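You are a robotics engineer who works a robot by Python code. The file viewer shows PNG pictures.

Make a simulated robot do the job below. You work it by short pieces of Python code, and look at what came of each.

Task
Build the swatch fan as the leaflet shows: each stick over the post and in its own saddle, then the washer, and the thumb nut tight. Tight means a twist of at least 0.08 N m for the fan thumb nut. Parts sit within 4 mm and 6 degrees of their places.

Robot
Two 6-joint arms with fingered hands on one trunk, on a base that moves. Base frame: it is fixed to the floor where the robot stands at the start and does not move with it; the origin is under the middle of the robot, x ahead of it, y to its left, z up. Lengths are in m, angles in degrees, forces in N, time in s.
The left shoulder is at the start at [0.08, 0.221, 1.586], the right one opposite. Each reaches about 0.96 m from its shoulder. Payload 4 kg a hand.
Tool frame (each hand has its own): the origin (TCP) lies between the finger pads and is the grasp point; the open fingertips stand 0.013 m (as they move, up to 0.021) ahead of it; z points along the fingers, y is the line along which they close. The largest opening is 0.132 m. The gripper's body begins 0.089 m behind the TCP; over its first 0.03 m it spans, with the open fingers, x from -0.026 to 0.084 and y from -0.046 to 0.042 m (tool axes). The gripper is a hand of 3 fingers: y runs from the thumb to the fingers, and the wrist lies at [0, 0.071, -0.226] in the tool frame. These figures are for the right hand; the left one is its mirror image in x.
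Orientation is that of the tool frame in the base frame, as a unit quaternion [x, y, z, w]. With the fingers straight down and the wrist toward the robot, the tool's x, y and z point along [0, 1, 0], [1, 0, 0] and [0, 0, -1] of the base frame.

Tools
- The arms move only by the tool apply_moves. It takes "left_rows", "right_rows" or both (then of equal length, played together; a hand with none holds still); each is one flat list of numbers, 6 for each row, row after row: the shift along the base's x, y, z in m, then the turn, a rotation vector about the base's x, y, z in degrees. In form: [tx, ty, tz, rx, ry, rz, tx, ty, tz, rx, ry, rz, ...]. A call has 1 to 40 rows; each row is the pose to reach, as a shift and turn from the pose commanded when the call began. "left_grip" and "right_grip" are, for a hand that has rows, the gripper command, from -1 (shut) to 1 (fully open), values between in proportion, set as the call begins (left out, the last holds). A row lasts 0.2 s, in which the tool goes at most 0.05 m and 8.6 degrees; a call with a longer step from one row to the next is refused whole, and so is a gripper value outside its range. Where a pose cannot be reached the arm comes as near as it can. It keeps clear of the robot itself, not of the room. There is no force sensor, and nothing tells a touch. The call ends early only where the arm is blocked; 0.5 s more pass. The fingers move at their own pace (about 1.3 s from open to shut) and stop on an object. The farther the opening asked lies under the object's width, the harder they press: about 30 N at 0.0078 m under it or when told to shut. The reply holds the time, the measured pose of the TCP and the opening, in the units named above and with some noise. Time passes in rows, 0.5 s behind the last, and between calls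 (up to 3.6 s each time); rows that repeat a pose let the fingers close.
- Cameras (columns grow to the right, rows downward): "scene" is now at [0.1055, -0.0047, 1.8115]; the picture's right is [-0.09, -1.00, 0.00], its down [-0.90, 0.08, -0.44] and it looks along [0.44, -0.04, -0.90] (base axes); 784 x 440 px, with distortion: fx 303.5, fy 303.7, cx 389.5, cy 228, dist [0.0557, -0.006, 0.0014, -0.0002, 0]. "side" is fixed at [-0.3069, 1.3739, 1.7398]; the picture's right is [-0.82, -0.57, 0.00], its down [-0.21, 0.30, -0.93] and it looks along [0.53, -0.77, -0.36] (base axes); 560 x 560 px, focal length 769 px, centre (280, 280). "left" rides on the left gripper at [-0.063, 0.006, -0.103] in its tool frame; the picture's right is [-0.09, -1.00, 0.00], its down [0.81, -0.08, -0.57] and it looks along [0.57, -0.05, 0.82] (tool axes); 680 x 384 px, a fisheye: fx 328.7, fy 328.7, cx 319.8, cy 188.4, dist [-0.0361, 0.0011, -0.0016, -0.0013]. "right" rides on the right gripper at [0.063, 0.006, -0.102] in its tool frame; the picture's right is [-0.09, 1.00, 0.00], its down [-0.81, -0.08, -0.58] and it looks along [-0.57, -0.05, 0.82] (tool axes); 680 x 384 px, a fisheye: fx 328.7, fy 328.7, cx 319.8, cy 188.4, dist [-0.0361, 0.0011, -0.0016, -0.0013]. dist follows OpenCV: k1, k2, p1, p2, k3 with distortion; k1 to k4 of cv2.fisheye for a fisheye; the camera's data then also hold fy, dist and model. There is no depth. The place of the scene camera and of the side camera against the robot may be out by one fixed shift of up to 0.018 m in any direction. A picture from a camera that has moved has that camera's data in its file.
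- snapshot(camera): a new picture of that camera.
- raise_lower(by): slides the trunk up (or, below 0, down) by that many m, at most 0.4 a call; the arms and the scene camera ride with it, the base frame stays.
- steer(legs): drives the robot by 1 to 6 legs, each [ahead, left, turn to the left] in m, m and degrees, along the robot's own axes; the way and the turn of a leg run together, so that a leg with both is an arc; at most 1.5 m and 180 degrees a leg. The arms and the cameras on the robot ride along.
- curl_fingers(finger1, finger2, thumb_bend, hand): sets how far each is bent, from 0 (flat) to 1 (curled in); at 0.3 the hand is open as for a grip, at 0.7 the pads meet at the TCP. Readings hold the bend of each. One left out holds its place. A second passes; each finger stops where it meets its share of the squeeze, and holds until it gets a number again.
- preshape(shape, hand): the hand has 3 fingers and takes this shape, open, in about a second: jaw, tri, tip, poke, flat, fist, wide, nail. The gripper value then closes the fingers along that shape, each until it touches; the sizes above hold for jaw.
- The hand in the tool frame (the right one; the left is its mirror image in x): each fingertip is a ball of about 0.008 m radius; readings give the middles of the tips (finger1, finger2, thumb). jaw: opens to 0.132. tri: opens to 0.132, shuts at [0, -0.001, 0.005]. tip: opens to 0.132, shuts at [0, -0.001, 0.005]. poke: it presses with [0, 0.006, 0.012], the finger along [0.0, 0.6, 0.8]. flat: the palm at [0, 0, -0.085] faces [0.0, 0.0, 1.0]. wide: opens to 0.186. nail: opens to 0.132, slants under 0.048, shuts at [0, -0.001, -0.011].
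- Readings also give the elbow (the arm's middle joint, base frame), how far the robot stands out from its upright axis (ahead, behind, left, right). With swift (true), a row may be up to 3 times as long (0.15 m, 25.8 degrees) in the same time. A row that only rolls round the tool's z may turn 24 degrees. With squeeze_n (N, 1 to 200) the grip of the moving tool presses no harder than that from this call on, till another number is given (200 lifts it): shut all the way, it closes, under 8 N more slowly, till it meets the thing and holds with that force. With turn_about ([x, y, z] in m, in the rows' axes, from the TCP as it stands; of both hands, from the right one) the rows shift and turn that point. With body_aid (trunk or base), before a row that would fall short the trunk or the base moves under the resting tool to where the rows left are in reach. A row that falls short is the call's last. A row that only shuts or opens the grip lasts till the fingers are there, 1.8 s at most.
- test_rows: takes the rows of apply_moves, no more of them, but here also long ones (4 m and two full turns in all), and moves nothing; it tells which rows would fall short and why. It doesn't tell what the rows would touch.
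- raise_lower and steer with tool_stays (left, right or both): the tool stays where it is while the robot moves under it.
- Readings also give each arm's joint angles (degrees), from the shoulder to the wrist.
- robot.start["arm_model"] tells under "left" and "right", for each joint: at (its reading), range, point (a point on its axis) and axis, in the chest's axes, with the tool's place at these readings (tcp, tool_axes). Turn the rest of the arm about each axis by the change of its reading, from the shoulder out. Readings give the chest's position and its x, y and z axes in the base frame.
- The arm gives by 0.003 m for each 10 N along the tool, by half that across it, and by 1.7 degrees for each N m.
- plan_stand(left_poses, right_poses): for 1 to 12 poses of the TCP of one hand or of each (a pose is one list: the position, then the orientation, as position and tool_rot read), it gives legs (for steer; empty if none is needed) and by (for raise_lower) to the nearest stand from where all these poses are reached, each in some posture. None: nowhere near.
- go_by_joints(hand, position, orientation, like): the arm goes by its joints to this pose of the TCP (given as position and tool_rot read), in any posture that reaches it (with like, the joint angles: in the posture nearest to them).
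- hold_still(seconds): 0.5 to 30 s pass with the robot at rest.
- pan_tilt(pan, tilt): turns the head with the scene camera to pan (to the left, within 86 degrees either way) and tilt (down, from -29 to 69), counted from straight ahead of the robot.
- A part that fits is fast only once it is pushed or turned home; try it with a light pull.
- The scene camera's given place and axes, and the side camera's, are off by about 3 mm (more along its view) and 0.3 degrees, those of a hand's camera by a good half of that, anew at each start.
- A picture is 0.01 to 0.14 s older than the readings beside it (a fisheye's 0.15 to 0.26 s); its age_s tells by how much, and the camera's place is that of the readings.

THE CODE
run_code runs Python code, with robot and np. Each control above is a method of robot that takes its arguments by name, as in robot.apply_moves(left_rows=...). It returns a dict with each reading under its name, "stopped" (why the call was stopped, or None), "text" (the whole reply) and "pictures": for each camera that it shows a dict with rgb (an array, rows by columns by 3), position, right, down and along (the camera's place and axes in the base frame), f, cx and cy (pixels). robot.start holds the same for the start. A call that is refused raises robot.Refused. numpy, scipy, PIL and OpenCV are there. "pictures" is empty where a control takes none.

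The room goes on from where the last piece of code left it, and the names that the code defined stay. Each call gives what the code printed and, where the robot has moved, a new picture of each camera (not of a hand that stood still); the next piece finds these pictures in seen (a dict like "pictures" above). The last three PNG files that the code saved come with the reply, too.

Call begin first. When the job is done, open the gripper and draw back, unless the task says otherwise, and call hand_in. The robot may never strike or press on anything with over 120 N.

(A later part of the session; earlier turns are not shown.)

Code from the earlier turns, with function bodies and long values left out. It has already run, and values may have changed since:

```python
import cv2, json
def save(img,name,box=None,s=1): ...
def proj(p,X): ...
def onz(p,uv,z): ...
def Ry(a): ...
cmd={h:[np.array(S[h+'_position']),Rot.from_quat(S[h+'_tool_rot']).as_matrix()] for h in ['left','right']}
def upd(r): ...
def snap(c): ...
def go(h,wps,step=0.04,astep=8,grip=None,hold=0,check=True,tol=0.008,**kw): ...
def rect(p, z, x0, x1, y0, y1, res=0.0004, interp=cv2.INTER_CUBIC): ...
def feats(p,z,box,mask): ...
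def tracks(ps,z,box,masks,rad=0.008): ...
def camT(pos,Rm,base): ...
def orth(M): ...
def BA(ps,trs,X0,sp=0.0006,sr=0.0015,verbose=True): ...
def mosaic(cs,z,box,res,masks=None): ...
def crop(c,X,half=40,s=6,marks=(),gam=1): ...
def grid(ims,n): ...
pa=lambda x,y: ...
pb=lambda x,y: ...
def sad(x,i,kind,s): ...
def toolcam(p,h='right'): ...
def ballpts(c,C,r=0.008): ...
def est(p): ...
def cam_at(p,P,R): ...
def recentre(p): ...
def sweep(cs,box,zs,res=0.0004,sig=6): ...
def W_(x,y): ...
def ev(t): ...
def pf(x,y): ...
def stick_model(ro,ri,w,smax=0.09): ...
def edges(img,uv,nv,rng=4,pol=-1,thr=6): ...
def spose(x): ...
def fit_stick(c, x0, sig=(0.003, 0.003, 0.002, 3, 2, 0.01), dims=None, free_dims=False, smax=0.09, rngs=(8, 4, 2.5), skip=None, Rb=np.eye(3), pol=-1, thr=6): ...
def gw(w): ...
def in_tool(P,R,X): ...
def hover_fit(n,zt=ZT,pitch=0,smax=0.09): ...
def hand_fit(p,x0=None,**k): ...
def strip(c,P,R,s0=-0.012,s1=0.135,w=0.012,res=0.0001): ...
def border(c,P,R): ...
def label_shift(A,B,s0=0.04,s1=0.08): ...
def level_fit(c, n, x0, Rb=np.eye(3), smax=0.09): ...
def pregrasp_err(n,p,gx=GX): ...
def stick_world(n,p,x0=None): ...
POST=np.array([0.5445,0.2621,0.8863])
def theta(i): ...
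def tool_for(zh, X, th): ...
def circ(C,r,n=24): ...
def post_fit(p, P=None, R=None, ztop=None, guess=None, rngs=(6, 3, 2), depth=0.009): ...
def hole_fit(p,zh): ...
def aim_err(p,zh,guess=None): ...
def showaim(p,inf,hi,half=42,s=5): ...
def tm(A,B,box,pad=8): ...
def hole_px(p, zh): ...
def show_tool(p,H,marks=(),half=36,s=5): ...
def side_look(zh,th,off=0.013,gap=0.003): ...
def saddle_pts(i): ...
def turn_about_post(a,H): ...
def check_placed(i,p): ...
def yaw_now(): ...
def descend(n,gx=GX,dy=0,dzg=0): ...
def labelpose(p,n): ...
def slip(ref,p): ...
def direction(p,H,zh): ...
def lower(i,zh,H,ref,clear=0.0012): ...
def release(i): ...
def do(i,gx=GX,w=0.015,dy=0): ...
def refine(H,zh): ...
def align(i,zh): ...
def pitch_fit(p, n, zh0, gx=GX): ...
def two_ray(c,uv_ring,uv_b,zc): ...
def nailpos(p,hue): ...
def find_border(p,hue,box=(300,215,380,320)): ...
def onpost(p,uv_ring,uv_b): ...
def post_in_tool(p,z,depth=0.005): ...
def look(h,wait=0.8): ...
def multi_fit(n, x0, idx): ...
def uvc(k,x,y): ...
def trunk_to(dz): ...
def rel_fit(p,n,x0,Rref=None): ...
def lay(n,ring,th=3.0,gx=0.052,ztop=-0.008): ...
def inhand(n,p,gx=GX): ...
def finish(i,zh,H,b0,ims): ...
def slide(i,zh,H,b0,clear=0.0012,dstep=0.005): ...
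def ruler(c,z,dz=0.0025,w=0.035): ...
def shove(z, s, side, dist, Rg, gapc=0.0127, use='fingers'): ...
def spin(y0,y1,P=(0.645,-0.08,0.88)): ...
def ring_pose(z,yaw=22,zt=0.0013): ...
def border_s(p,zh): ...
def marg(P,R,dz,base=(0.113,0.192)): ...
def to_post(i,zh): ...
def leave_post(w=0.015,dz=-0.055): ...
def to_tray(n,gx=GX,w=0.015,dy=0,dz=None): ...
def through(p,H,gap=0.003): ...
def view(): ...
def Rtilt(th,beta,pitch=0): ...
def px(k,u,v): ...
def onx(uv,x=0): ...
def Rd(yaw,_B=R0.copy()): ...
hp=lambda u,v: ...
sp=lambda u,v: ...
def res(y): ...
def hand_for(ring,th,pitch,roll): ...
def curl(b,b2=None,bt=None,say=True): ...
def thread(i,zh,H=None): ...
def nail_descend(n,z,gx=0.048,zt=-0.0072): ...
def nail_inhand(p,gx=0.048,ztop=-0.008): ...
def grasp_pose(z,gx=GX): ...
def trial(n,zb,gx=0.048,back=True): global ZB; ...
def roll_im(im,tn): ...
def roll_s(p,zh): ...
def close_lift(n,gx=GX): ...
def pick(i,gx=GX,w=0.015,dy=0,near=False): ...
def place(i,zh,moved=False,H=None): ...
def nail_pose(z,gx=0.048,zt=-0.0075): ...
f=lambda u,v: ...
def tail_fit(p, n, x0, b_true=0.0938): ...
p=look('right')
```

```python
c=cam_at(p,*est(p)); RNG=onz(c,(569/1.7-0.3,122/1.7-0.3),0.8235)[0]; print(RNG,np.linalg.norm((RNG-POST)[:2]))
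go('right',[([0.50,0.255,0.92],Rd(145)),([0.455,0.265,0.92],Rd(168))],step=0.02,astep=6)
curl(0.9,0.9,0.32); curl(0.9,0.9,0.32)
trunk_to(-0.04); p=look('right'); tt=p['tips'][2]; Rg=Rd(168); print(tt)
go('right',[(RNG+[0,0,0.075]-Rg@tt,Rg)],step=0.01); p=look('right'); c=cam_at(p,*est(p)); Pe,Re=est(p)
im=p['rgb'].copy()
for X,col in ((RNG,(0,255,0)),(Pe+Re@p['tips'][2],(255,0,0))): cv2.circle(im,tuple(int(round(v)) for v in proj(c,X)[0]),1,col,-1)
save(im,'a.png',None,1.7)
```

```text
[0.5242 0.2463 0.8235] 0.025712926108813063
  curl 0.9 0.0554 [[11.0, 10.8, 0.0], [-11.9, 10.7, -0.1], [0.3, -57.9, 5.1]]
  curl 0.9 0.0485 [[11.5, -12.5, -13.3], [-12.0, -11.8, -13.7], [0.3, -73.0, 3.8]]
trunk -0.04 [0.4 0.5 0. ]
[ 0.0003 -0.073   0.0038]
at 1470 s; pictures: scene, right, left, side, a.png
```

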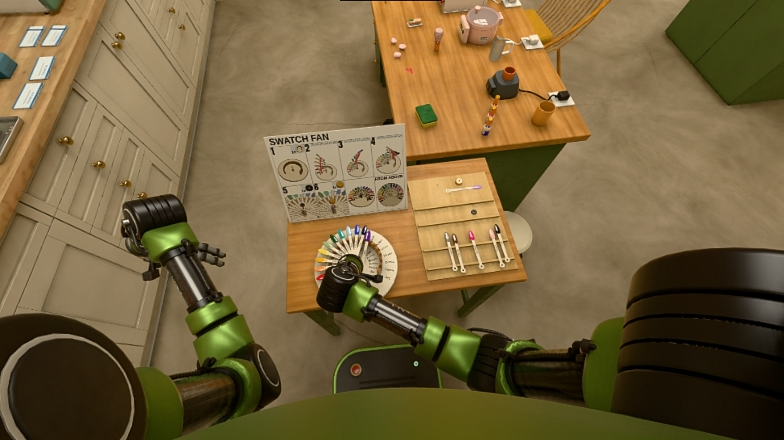

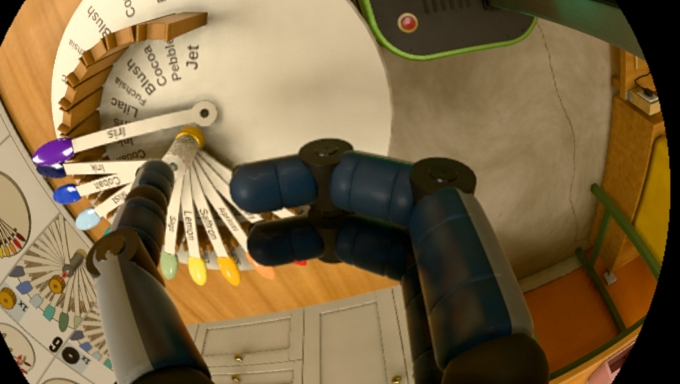

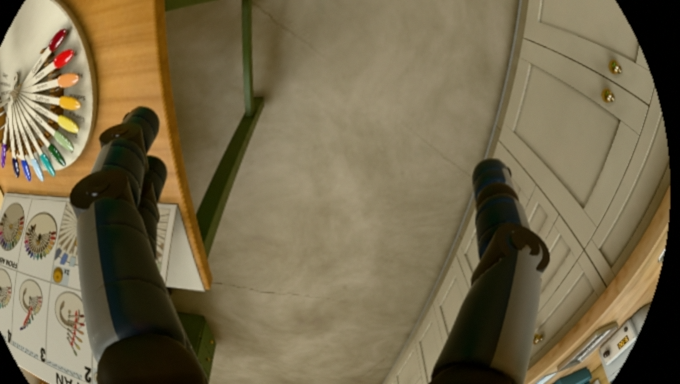

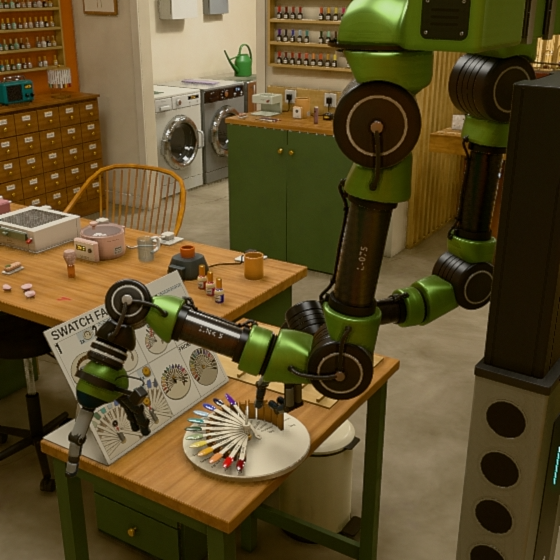

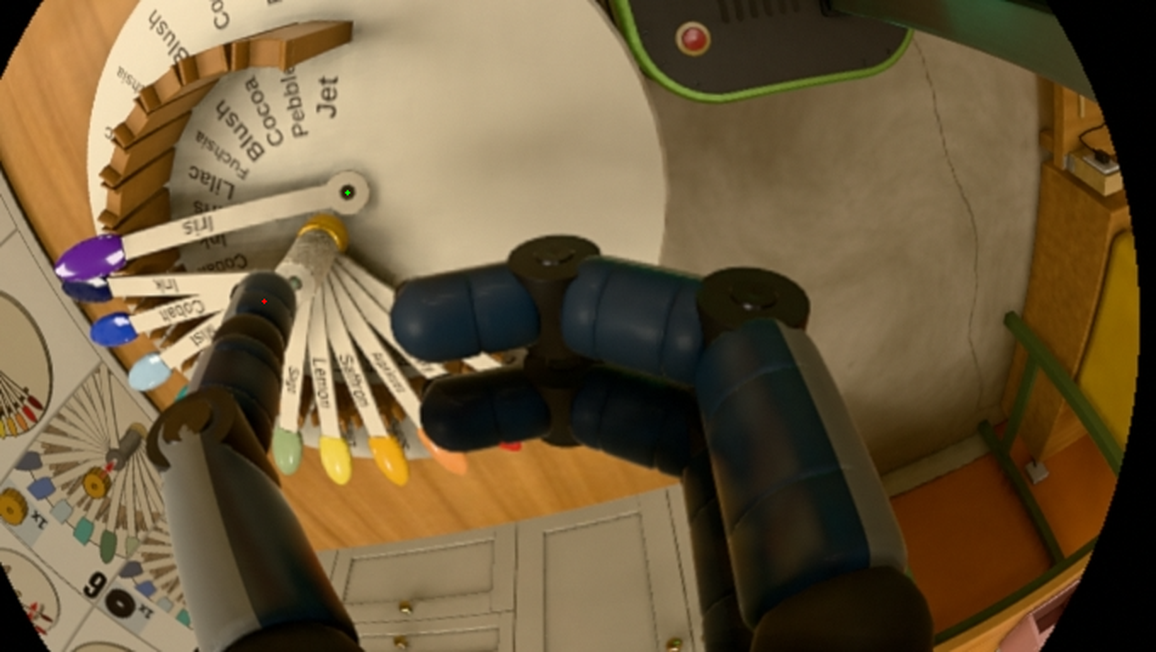

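```python
tt=p['tips'][2]; ub=ev(159.0); B0=RNG+ub*0.0026+[0,0,0.0064]
recentre(p); go('right',[(B0+ub*0.006+[0,0,0.03]-Rg@tt,Rg),(B0+ub*0.002+[0,0,0.012]-Rg@tt,Rg)],step=0.006); p=look('right'); recentre(p); Pe,Re=est(p); c=cam_at(p,Pe,Re)
print(Pe+Re@p['tips'][2]-B0)
im,_=crop(c,RNG,60,7,[(RNG[None],(0,255,0)),((Pe+Re@p['tips'][2])[None],(255,0,0))]); save(im,'a.png')
```

```text
[-0.001   0.0013  0.0132]
at 1473 s; pictures: scene, right, side, a.png
```

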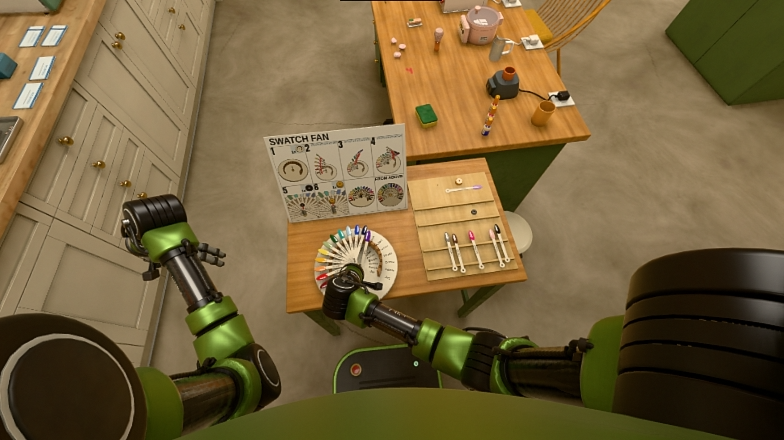

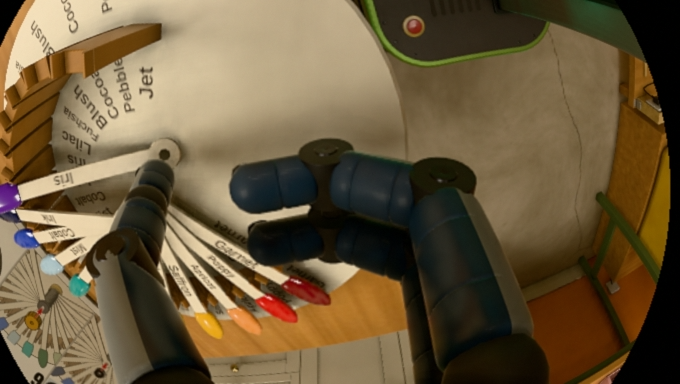

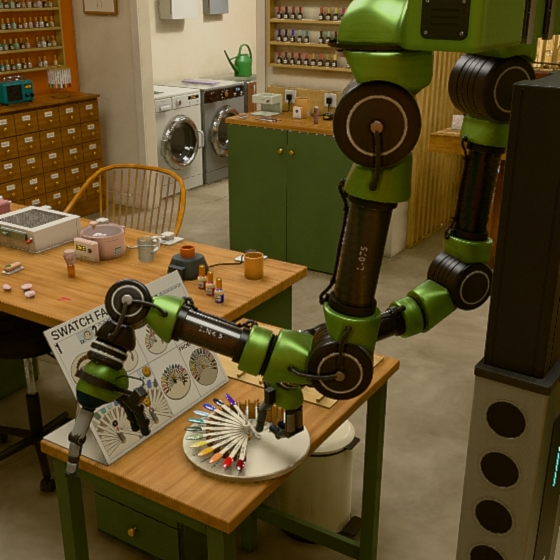

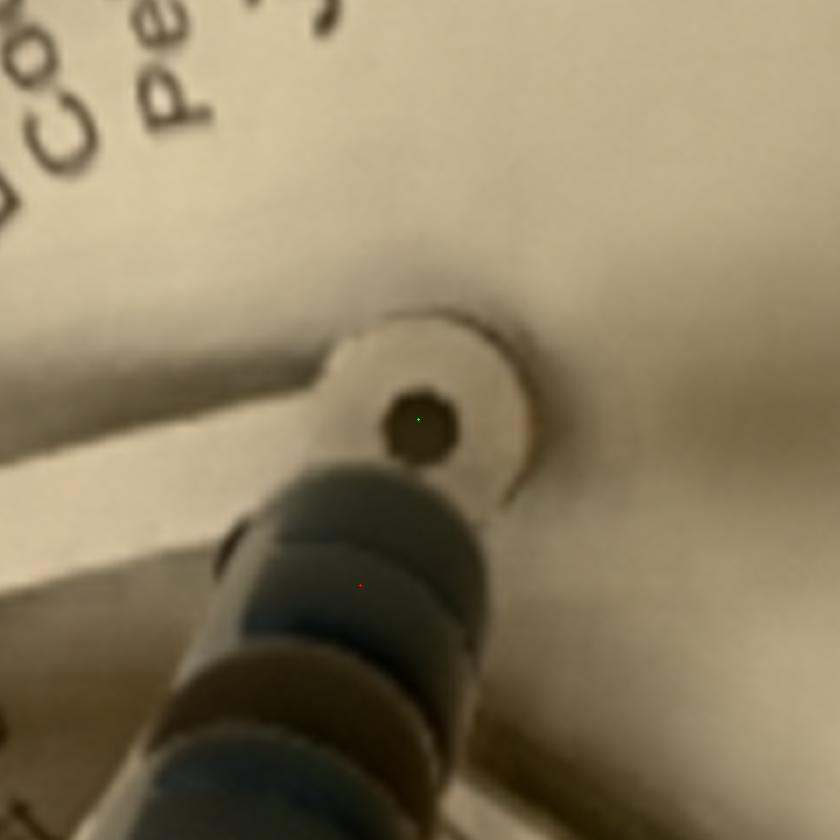

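```python
B0=B0+[0.0001,0.0005,0]; tt=p['tips'][2]
go('right',[(B0+[0,0,0.002]-Rg@tt,Rg)],step=0.003); q0=look('right',0.5); recentre(q0)
go('right',[(B0-[0,0,0.0015]-Rg@tt,Rg)],step=0.0012); q1=look('right',0.5); print(est(q1)[0]+est(q1)[1]@q1['tips'][2]-B0,q1['tips'][2])
ud=ev(168.0)
go('right',[(B0+ud*0.015-[0,0,0.0018]-Rg@tt,Rg)],step=0.002); q2=look('right',0.5); print(est(q2)[0]+est(q2)[1]@q2['tips'][2]-B0,q2['tips'][2])
save(np.vstack([q['rgb'][110:250,0:250] for q in (q0,q1,q2)]),'a.png',None,2.6)
```

```text
[-0.0008 -0.0012 -0.0016] [ 0.0005 -0.0723  0.0048]
[-0.0154  0.0029 -0.0016] [-0.0003 -0.072   0.0038]
at 1479 s; pictures: scene, right, side, a.png
```

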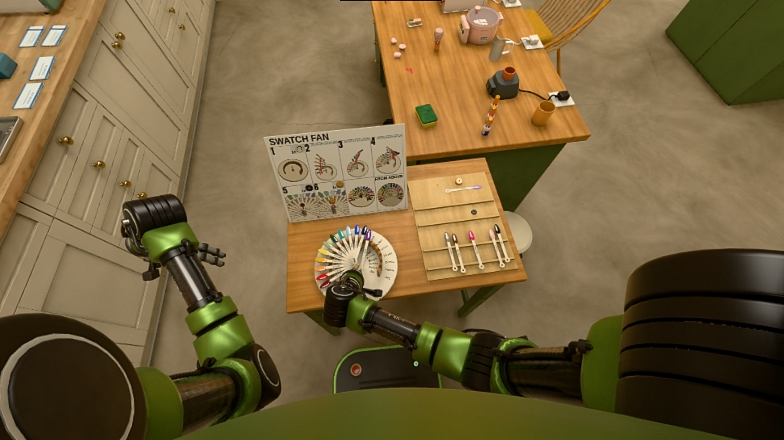

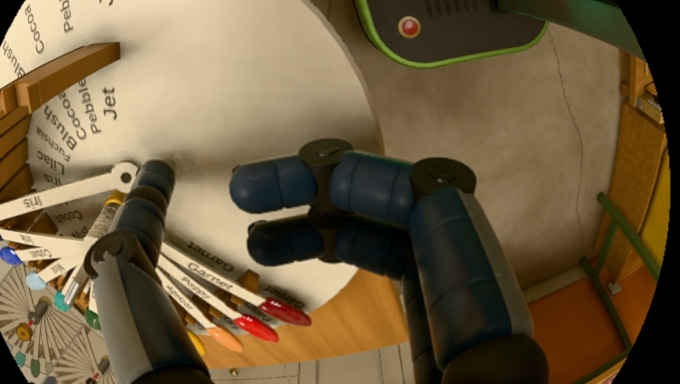

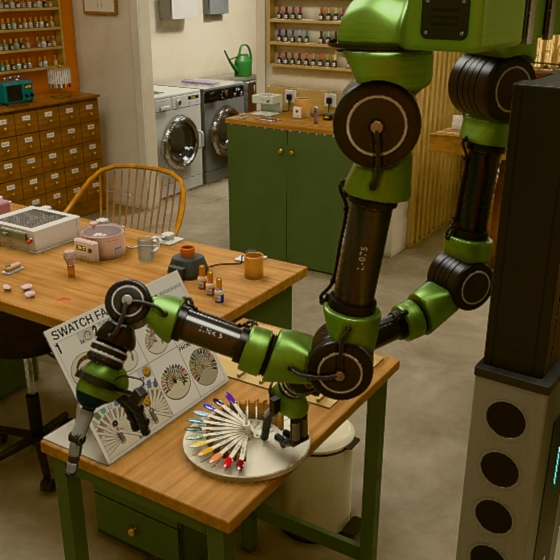

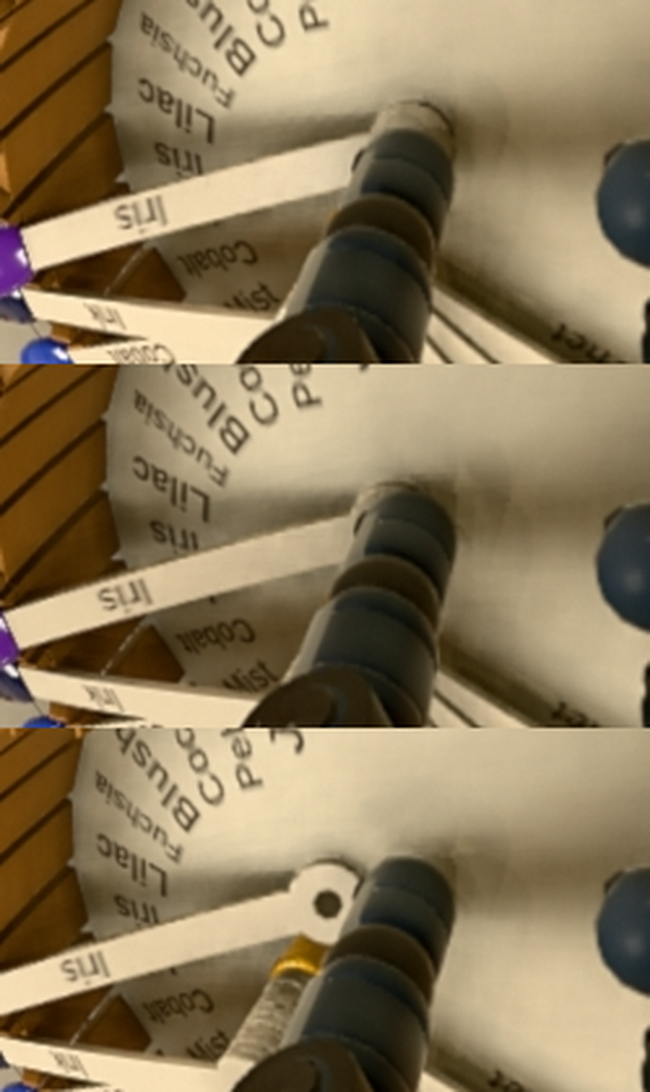

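```python
recentre(q2); P,R=cmd['right']; go('right',[(P+[-0.035,0.006,0.035],R)],step=0.008)
curl(0.3,0.3,0.15); curl(0.08,0.08,0.15); curl(0.08,0.08,0.15); curl(0.08,0.08,0.15)
p=look('right'); tt=p['tips'][2]; print(p['tips'],est(p)[0]+p['tips']@est(p)[1].T); save(p['rgb'],'a.png',None,1.7)
```

```text
curl 0.3 0.069 [[12.1, -2.5, -10.9], [-12.2, -2.5, -11.0], [-0.1, -86.2, -2.2]]
  curl 0.08 0.0948 [[11.8, 19.1, 1.0], [-11.9, 18.8, 0.5], [-0.5, -91.1, -4.6]]
  curl 0.08 0.1231 [[12.3, 47.4, 6.2], [-11.9, 46.5, 4.9], [-0.5, -91.1, -4.6]]
  curl 0.08 0.1496 [[11.7, 73.5, 1.7], [-11.8, 73.6, 1.3], [-0.5, -91.1, -4.6]]
[[ 0.0111  0.0807 -0.0001]
 [-0.0114  0.0785 -0.0004]
 [-0.0005 -0.0911 -0.0046]] [[0.3196 0.2781 0.8671]
 [0.3266 0.2996 0.8673]
 [0.49   0.2528 0.8721]]
at 1488 s; pictures: scene, right, side, a.png
```

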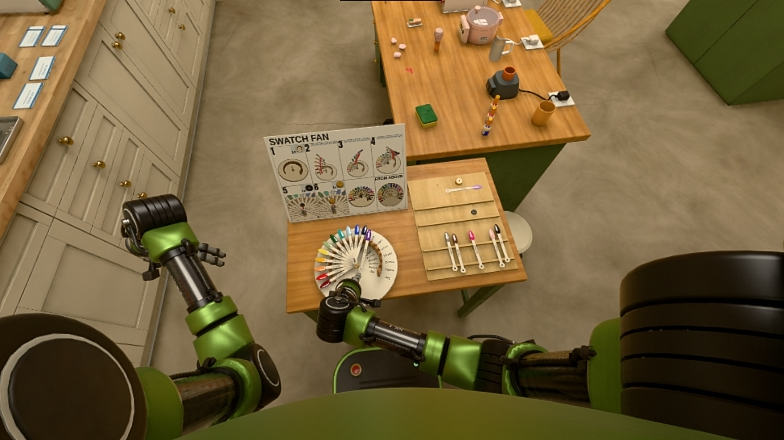

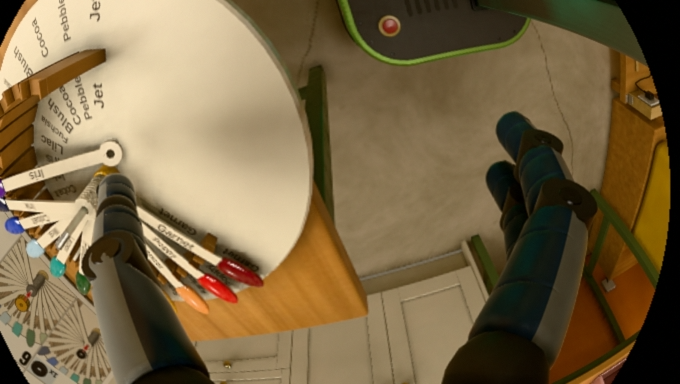

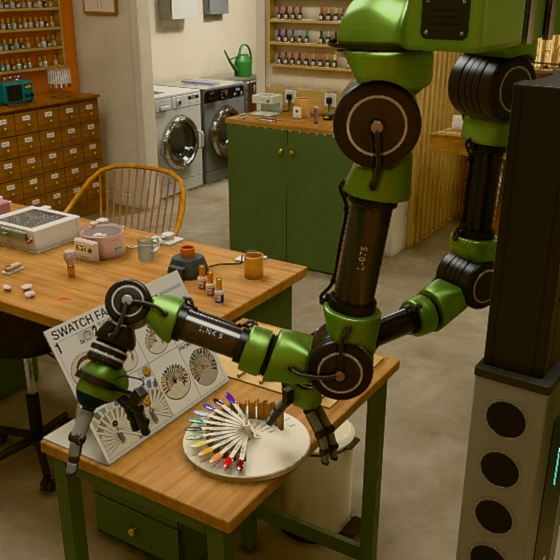

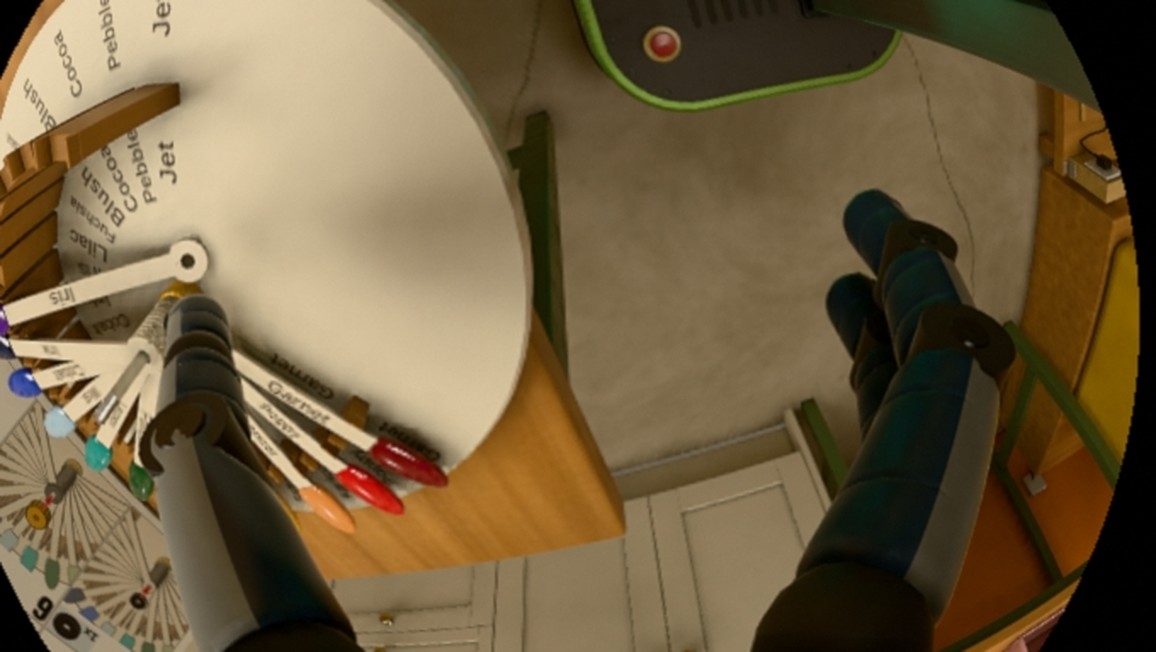

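```python
c=cam_at(p,*est(p)); RNG2=onz(c,(188/1.7-0.3,261/1.7-0.3),0.8235)[0]; print(RNG2)
Rg=Rtilt(78,-13); RNG=0.5*(RNG2+B0-ub*0.0026-[0,0,0.0064]) if np.linalg.norm(RNG2-RNG)<0.0025 else RNG2; B0=RNG+ub*0.0024+[0,0,0.0064]; print(B0)
go('right',[(B0+ub*0.02+[0,0,0.03]-Rg@tt,Rg),(B0+ub*0.004+[0,0,0.010]-Rg@tt,Rg)],step=0.006,astep=3); p=look('right'); recentre(p); Pe,Re=est(p); c=cam_at(p,Pe,Re); tt=p['tips'][2]
print(Pe+Re@tt-B0, Pe+p['tips']@Re.T)
im,_=crop(c,RNG,60,7,[(RNG[None],(0,255,0)),((Pe+Re@tt)[None],(255,0,0))]); save(im,'a.png')
```

```text
[0.5276 0.2466 0.8235]
[0.5254 0.2475 0.8299]
[-0.0035  0.0011  0.0098] [[0.3398 0.2741 0.8007]
 [0.344  0.2979 0.8026]
 [0.5219 0.2486 0.8397]]
at 1491 s; pictures: scene, right, side, a.png
```

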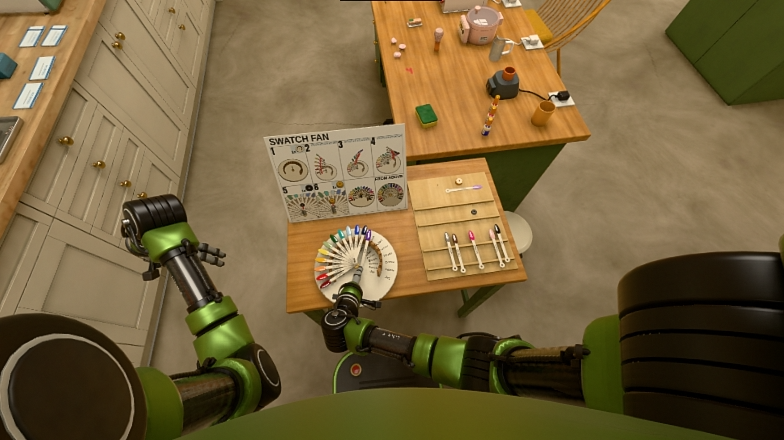

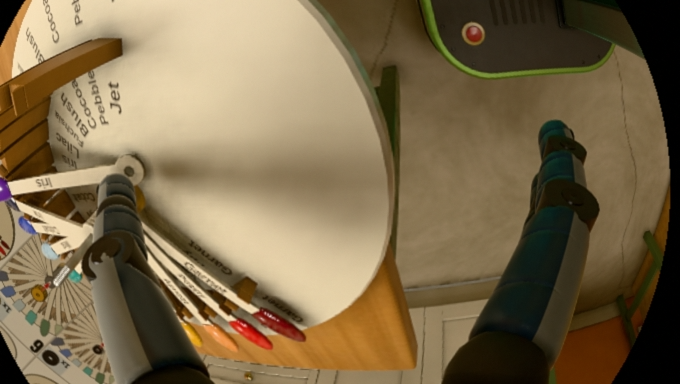

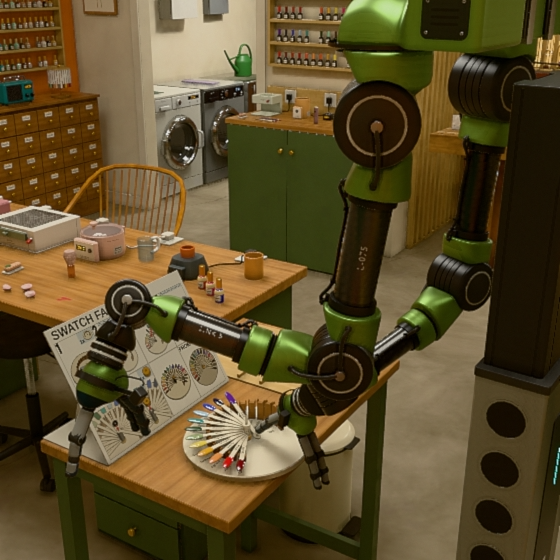

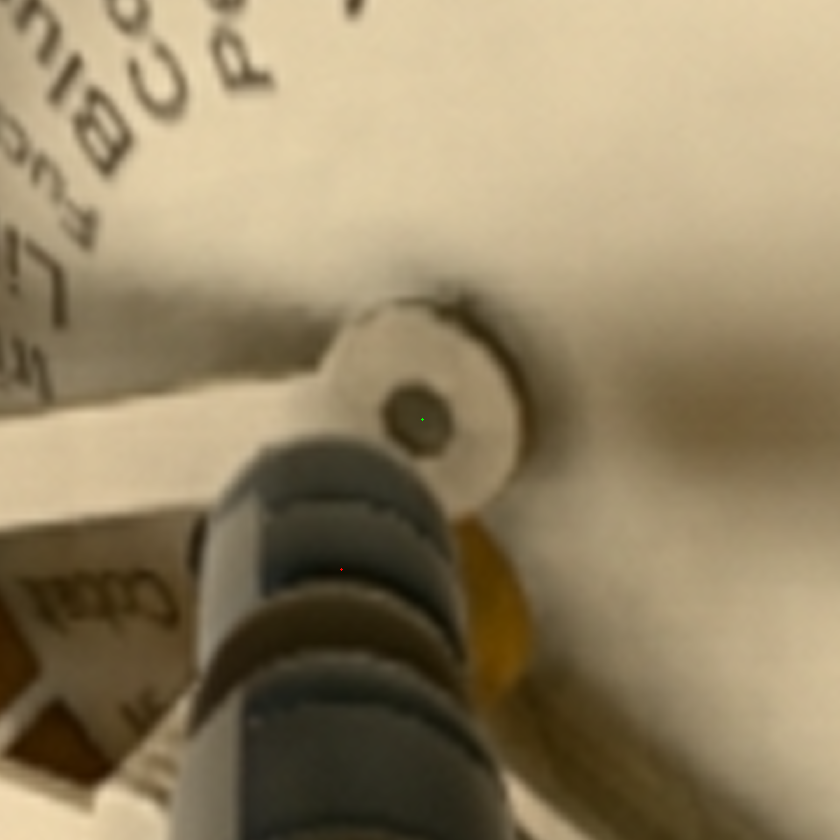

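```python
Bp=B0-ub*0.0012+[0,0,0.0004]
go('right',[(Bp+[0,0,0.002]-Rg@tt,Rg)],step=0.003); q0=look('right',0.5); recentre(q0)
go('right',[(Bp-[0,0,0.002]-Rg@tt,Rg)],step=0.0012); q1=look('right',0.5); print(est(q1)[0]+est(q1)[1]@q1['tips'][2]-B0,q1['tips'][2])
go('right',[(Bp+ud*0.012-[0,0,0.0028]-Rg@tt,Rg)],step=0.002); q2=look('right',0.5); print(est(q2)[0]+est(q2)[1]@q2['tips'][2]-B0,q2['tips'][2])
save(np.vstack([q['rgb'][110:250,0:250] for q in (q0,q1,q2)]),'a.png',None,2.6)
```

```text
[ 0.0004 -0.0014 -0.0009] [-0.0005 -0.0911 -0.0046]
[-0.0111  0.0016 -0.0007] [-0.0005 -0.0911 -0.0046]
at 1497 s; pictures: scene, right, side, a.png
```

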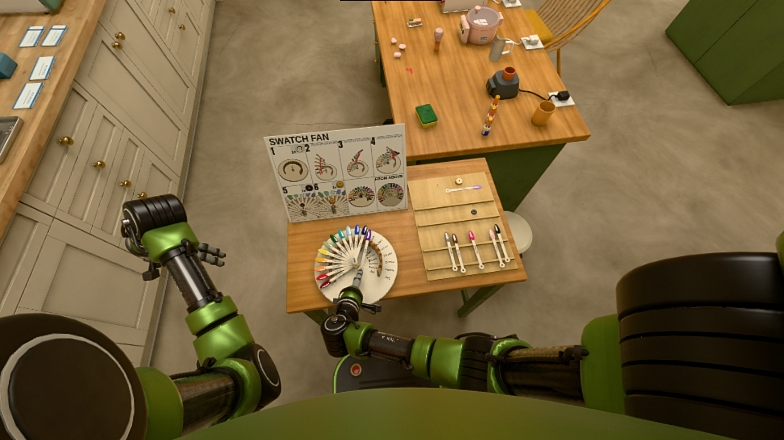

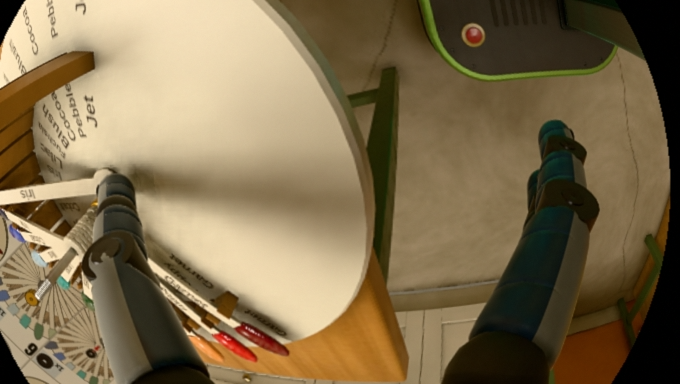

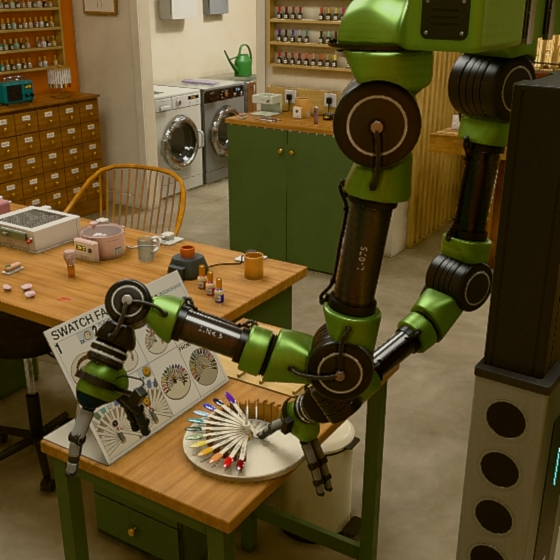

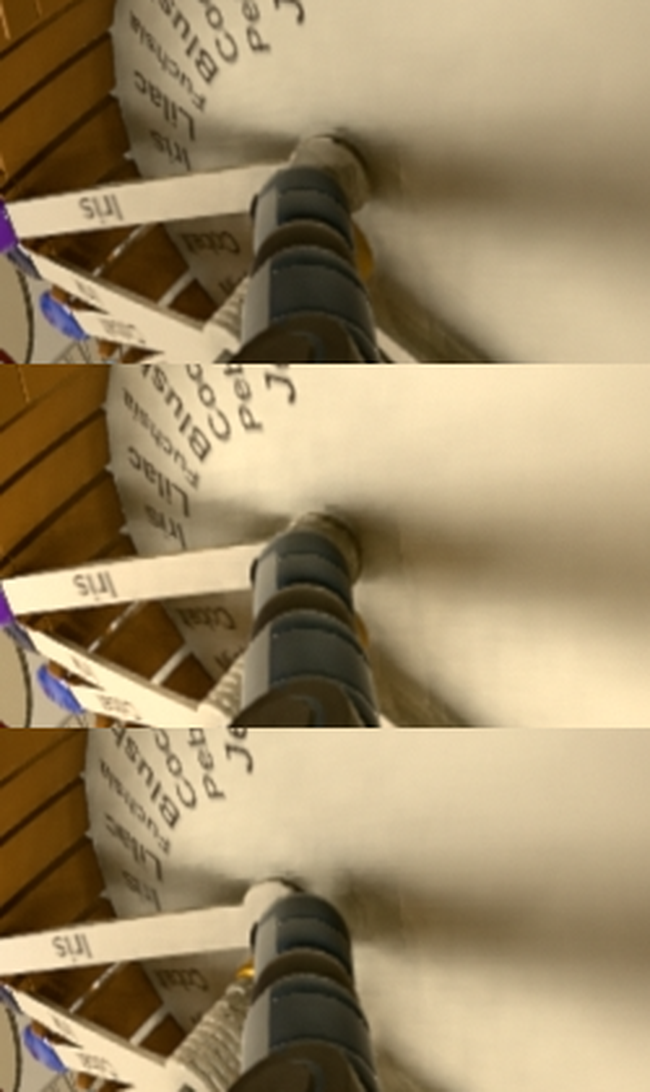

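```python
def ballpos(q): P,R=est(q); return P+R@q['tips'][2]
recentre(q2); P,R=cmd['right']
go('right',[(P+[0,0,0.007],Rg),(Bp+[0,0,0.006]-Rg@tt,Rg),(Bp+[0,0,0.001]-Rg@tt,Rg)],step=0.003); q0=look('right',0.5); recentre(q0)
go('right',[(Bp-[0,0,0.004]-Rg@tt,Rg)],step=0.0012); q1=look('right',0.5); print(ballpos(q1)-B0,q1['tips'][2])
go('right',[(Bp+ud*0.012-[0,0,0.0046]-Rg@tt,Rg)],step=0.002); q2=look('right',0.5); print(ballpos(q2)-B0,q2['tips'][2])
save(np.vstack([q['rgb'][110:250,0:250] for q in (q0,q1,q2)]),'a.png',None,2.6)
```

```text
[ 0.0016 -0.0003 -0.0045] [-0.0005 -0.0911 -0.0046]
[-0.0103  0.0021 -0.0039] [-0.0005 -0.0911 -0.0046]
at 1504 s; pictures: scene, side, a.png
```

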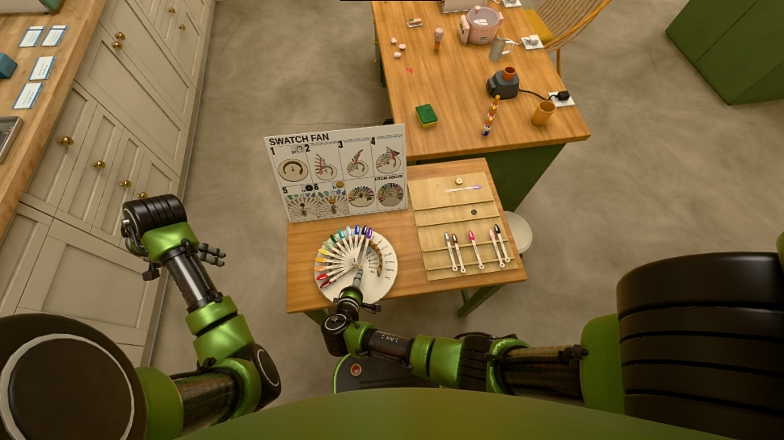

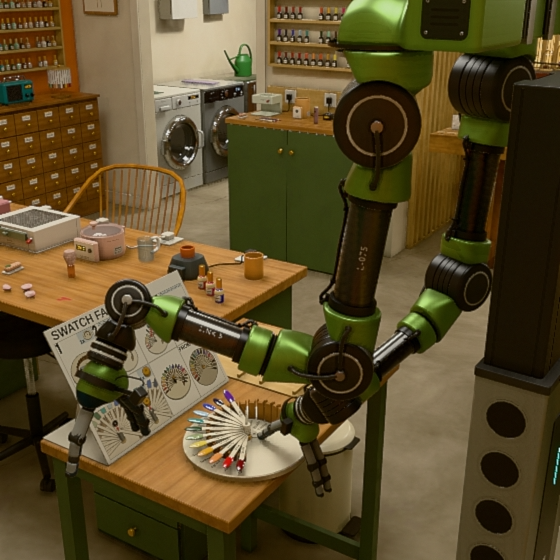

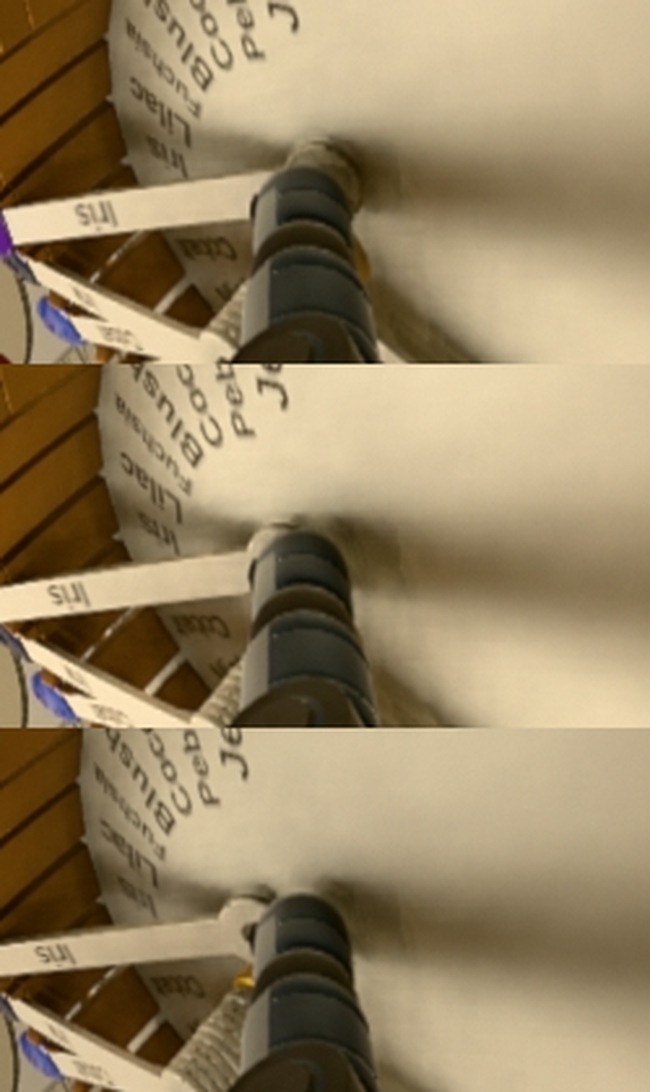

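```python
recentre(q2); P,R=cmd['right']; go('right',[(P+[0,0,0.003],Rg),(P+ub*0.006+[0,0,0.016],Rg)],step=0.003); p=look('right'); c=cam_at(p,*est(p))
im,(u0,v0,s)=crop(c,RNG+[0.008,-0.003,0],50,8); save(im,'a.png'); print(u0,v0,s)
sd=snap('side'); save(sd['rgb'],'b.png',(195,380,295,460),9)
```

```text
58 117 8
at 1506 s; pictures: scene, right, side, a.png, b.png
```

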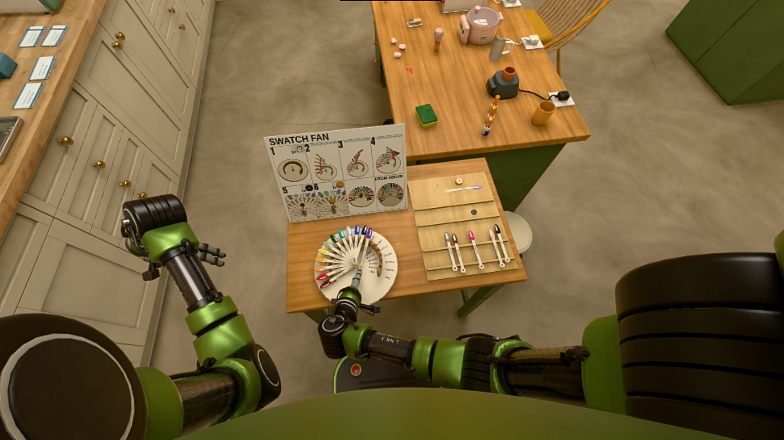

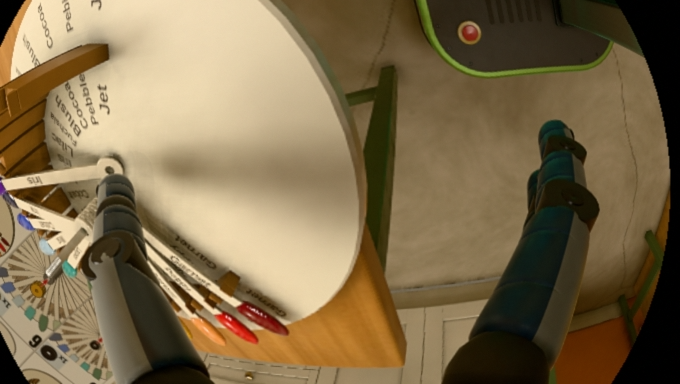

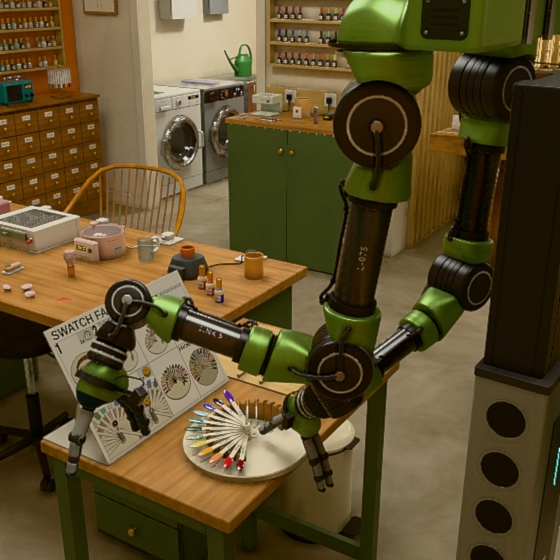

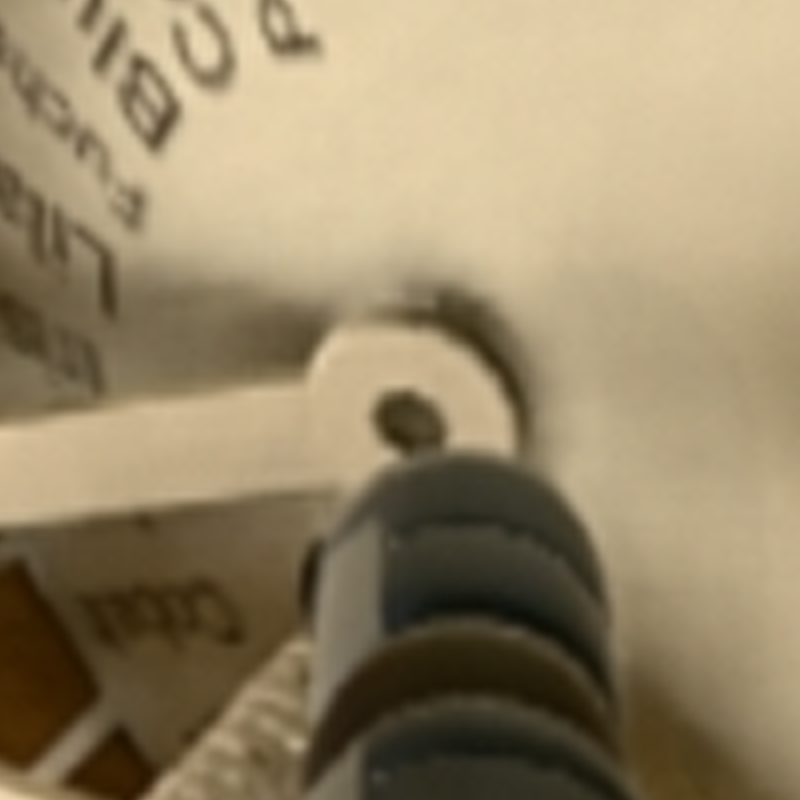

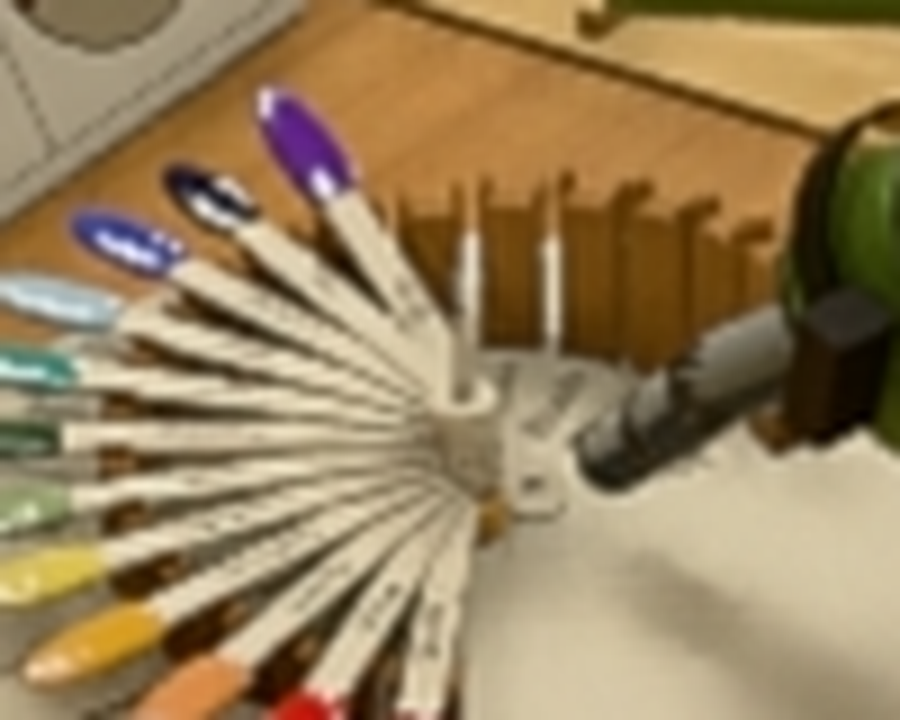

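```python
RNG=onz(c,(109.25,169.75),0.8238)[0]; E=POST+0.0786*ev(theta(11)); d=(E-RNG)*[1,1,0]; L=np.linalg.norm(d); uf=d/L; print(RNG,L,np.degrees(np.arctan2(uf[1],uf[0])))
side_=np.array([uf[1],-uf[0],0]); print('line offset',(RNG-POST)@side_)
push=L-0.0655; print(push)
S0=RNG-uf*0.016+side_*0.0012; S0[2]=0.8268; S1=RNG+uf*(push-0.0100)+side_*0.0015; S1[2]=0.8268
recentre(p); go('right',[(S0+[0,0,0.008]-Rg@tt,Rg),(S0-Rg@tt,Rg)],step=0.003); q0=look('right',0.5); recentre(q0); print(ballpos(q0)-S0)
go('right',[(S1-Rg@tt,Rg)],step=0.002); q1=look('right',0.5); print(ballpos(q1)-S1); s1=snap('side')
go('right',[(S1-uf*0.010+[0,0,0.002]-Rg@tt,Rg),(S1-uf*0.025+[0,0,0.016]-Rg@tt,Rg)],step=0.003); q2=look('right',1.5); s2=snap('side')
save(np.vstack([q['rgb'][110:250,0:250] for q in (q0,q1,q2)]),'a.png',None,2.6); save(np.hstack([s_['rgb'][375:460,200:290] for s_ in (s1,s2)]),'b.png',None,6.5)
```

```text
[0.5359 0.2453 0.8238] 0.07883271777816996 -19.37740995457421
line offset 0.018698887110283485
0.013332717778169953
[-0.0001  0.0009 -0.001 ]
[-0.     -0.0002  0.0013]
at 1516 s; pictures: scene, right, side, a.png, b.png
```

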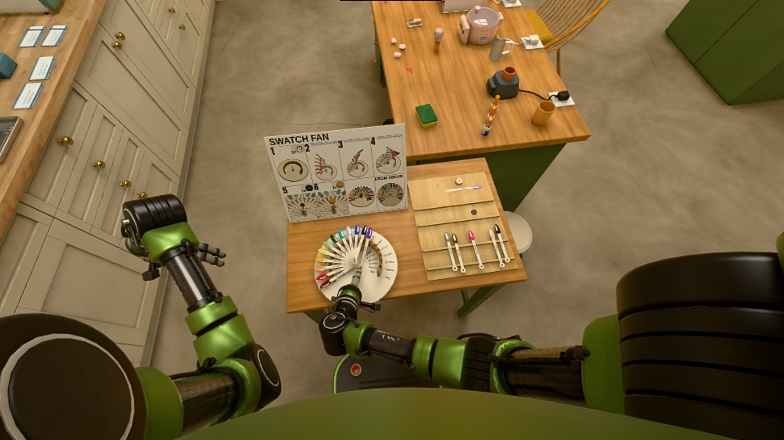

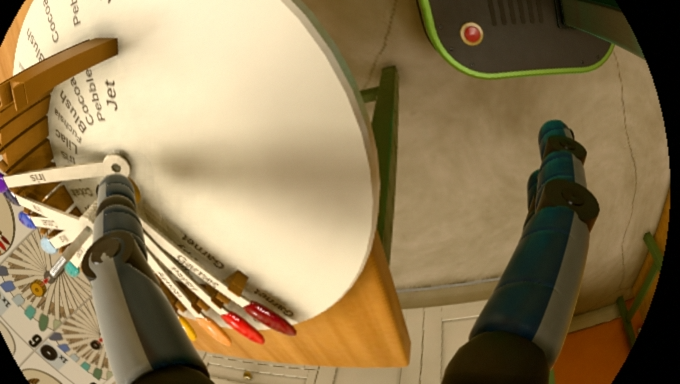

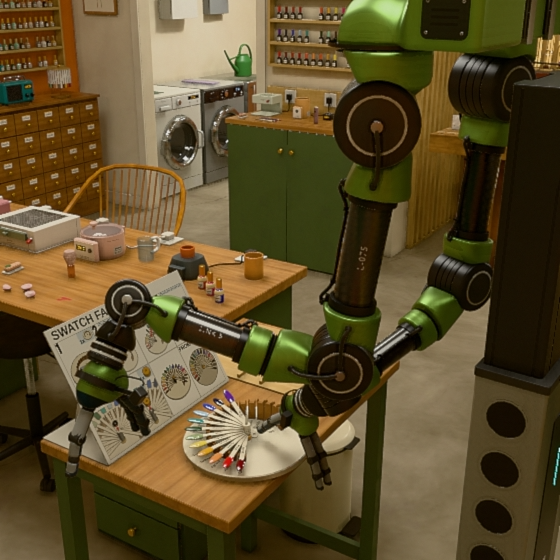

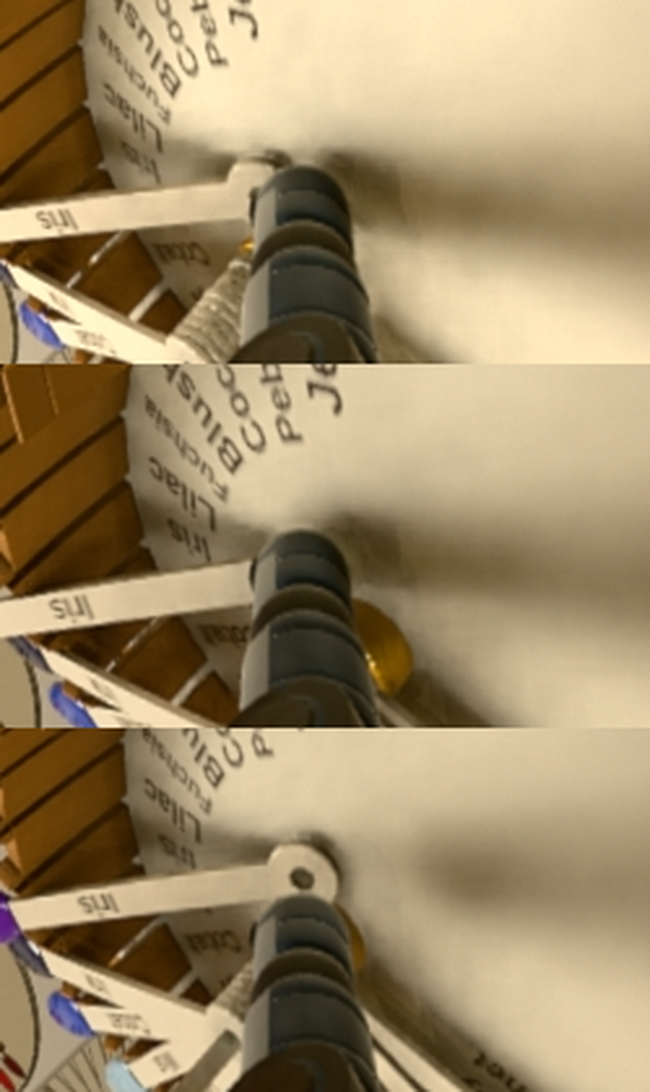

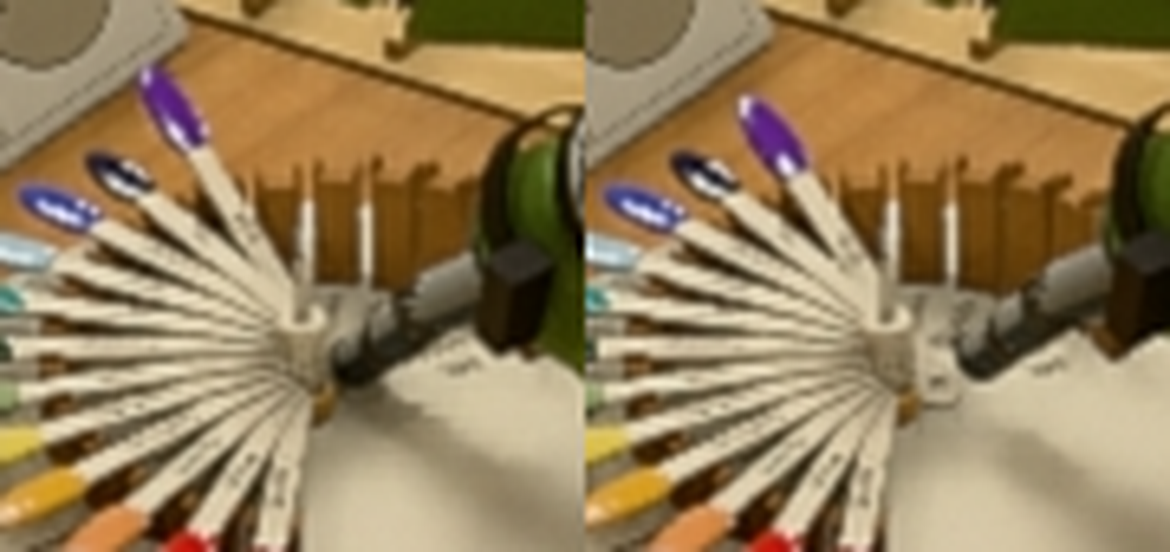

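```python
recentre(q2); P,R=cmd['right']
go('right',[(P+[-0.01,0,0.05],Rg),([0.44,0.26,0.93],Rd(160))],step=0.015,astep=5,squeeze_n=30)
upd(robot.preshape(shape='tip',hand='right')); go('right',[tuple(cmd['right'])],grip=gw(0.016),hold=7,squeeze_n=6)
go('right',[([0.54,0.24,0.92],Rd(120)),([0.592,0.228,0.905],Rtilt(-20,5))],step=0.02,astep=6); V=[]; p=view()
BASp,TIPp=np.array([0.6171,0.2156,0.8596]),np.array([0.6495,0.203,0.8731])
im1=crop(V[0],BASp,60,5,[(np.array([TIPp,BASp]),(0,255,0))])[0]
go('right',[([0.62,0.18,0.905],Rtilt(-21,40,-12))],step=0.01,astep=5); p=view()
im2=crop(V[1],BASp,60,5,[(np.array([TIPp,BASp]),(0,255,0))])[0]; save(np.hstack([im1,im2]),'a.png')
```

```text
post [544.9 261.9] 22 [0.5923 0.2284 0.9052]
post [542.1 259.7] 0 [0.6186 0.1811 0.9051]
at 1530 s; pictures: scene, right, side, a.png
```

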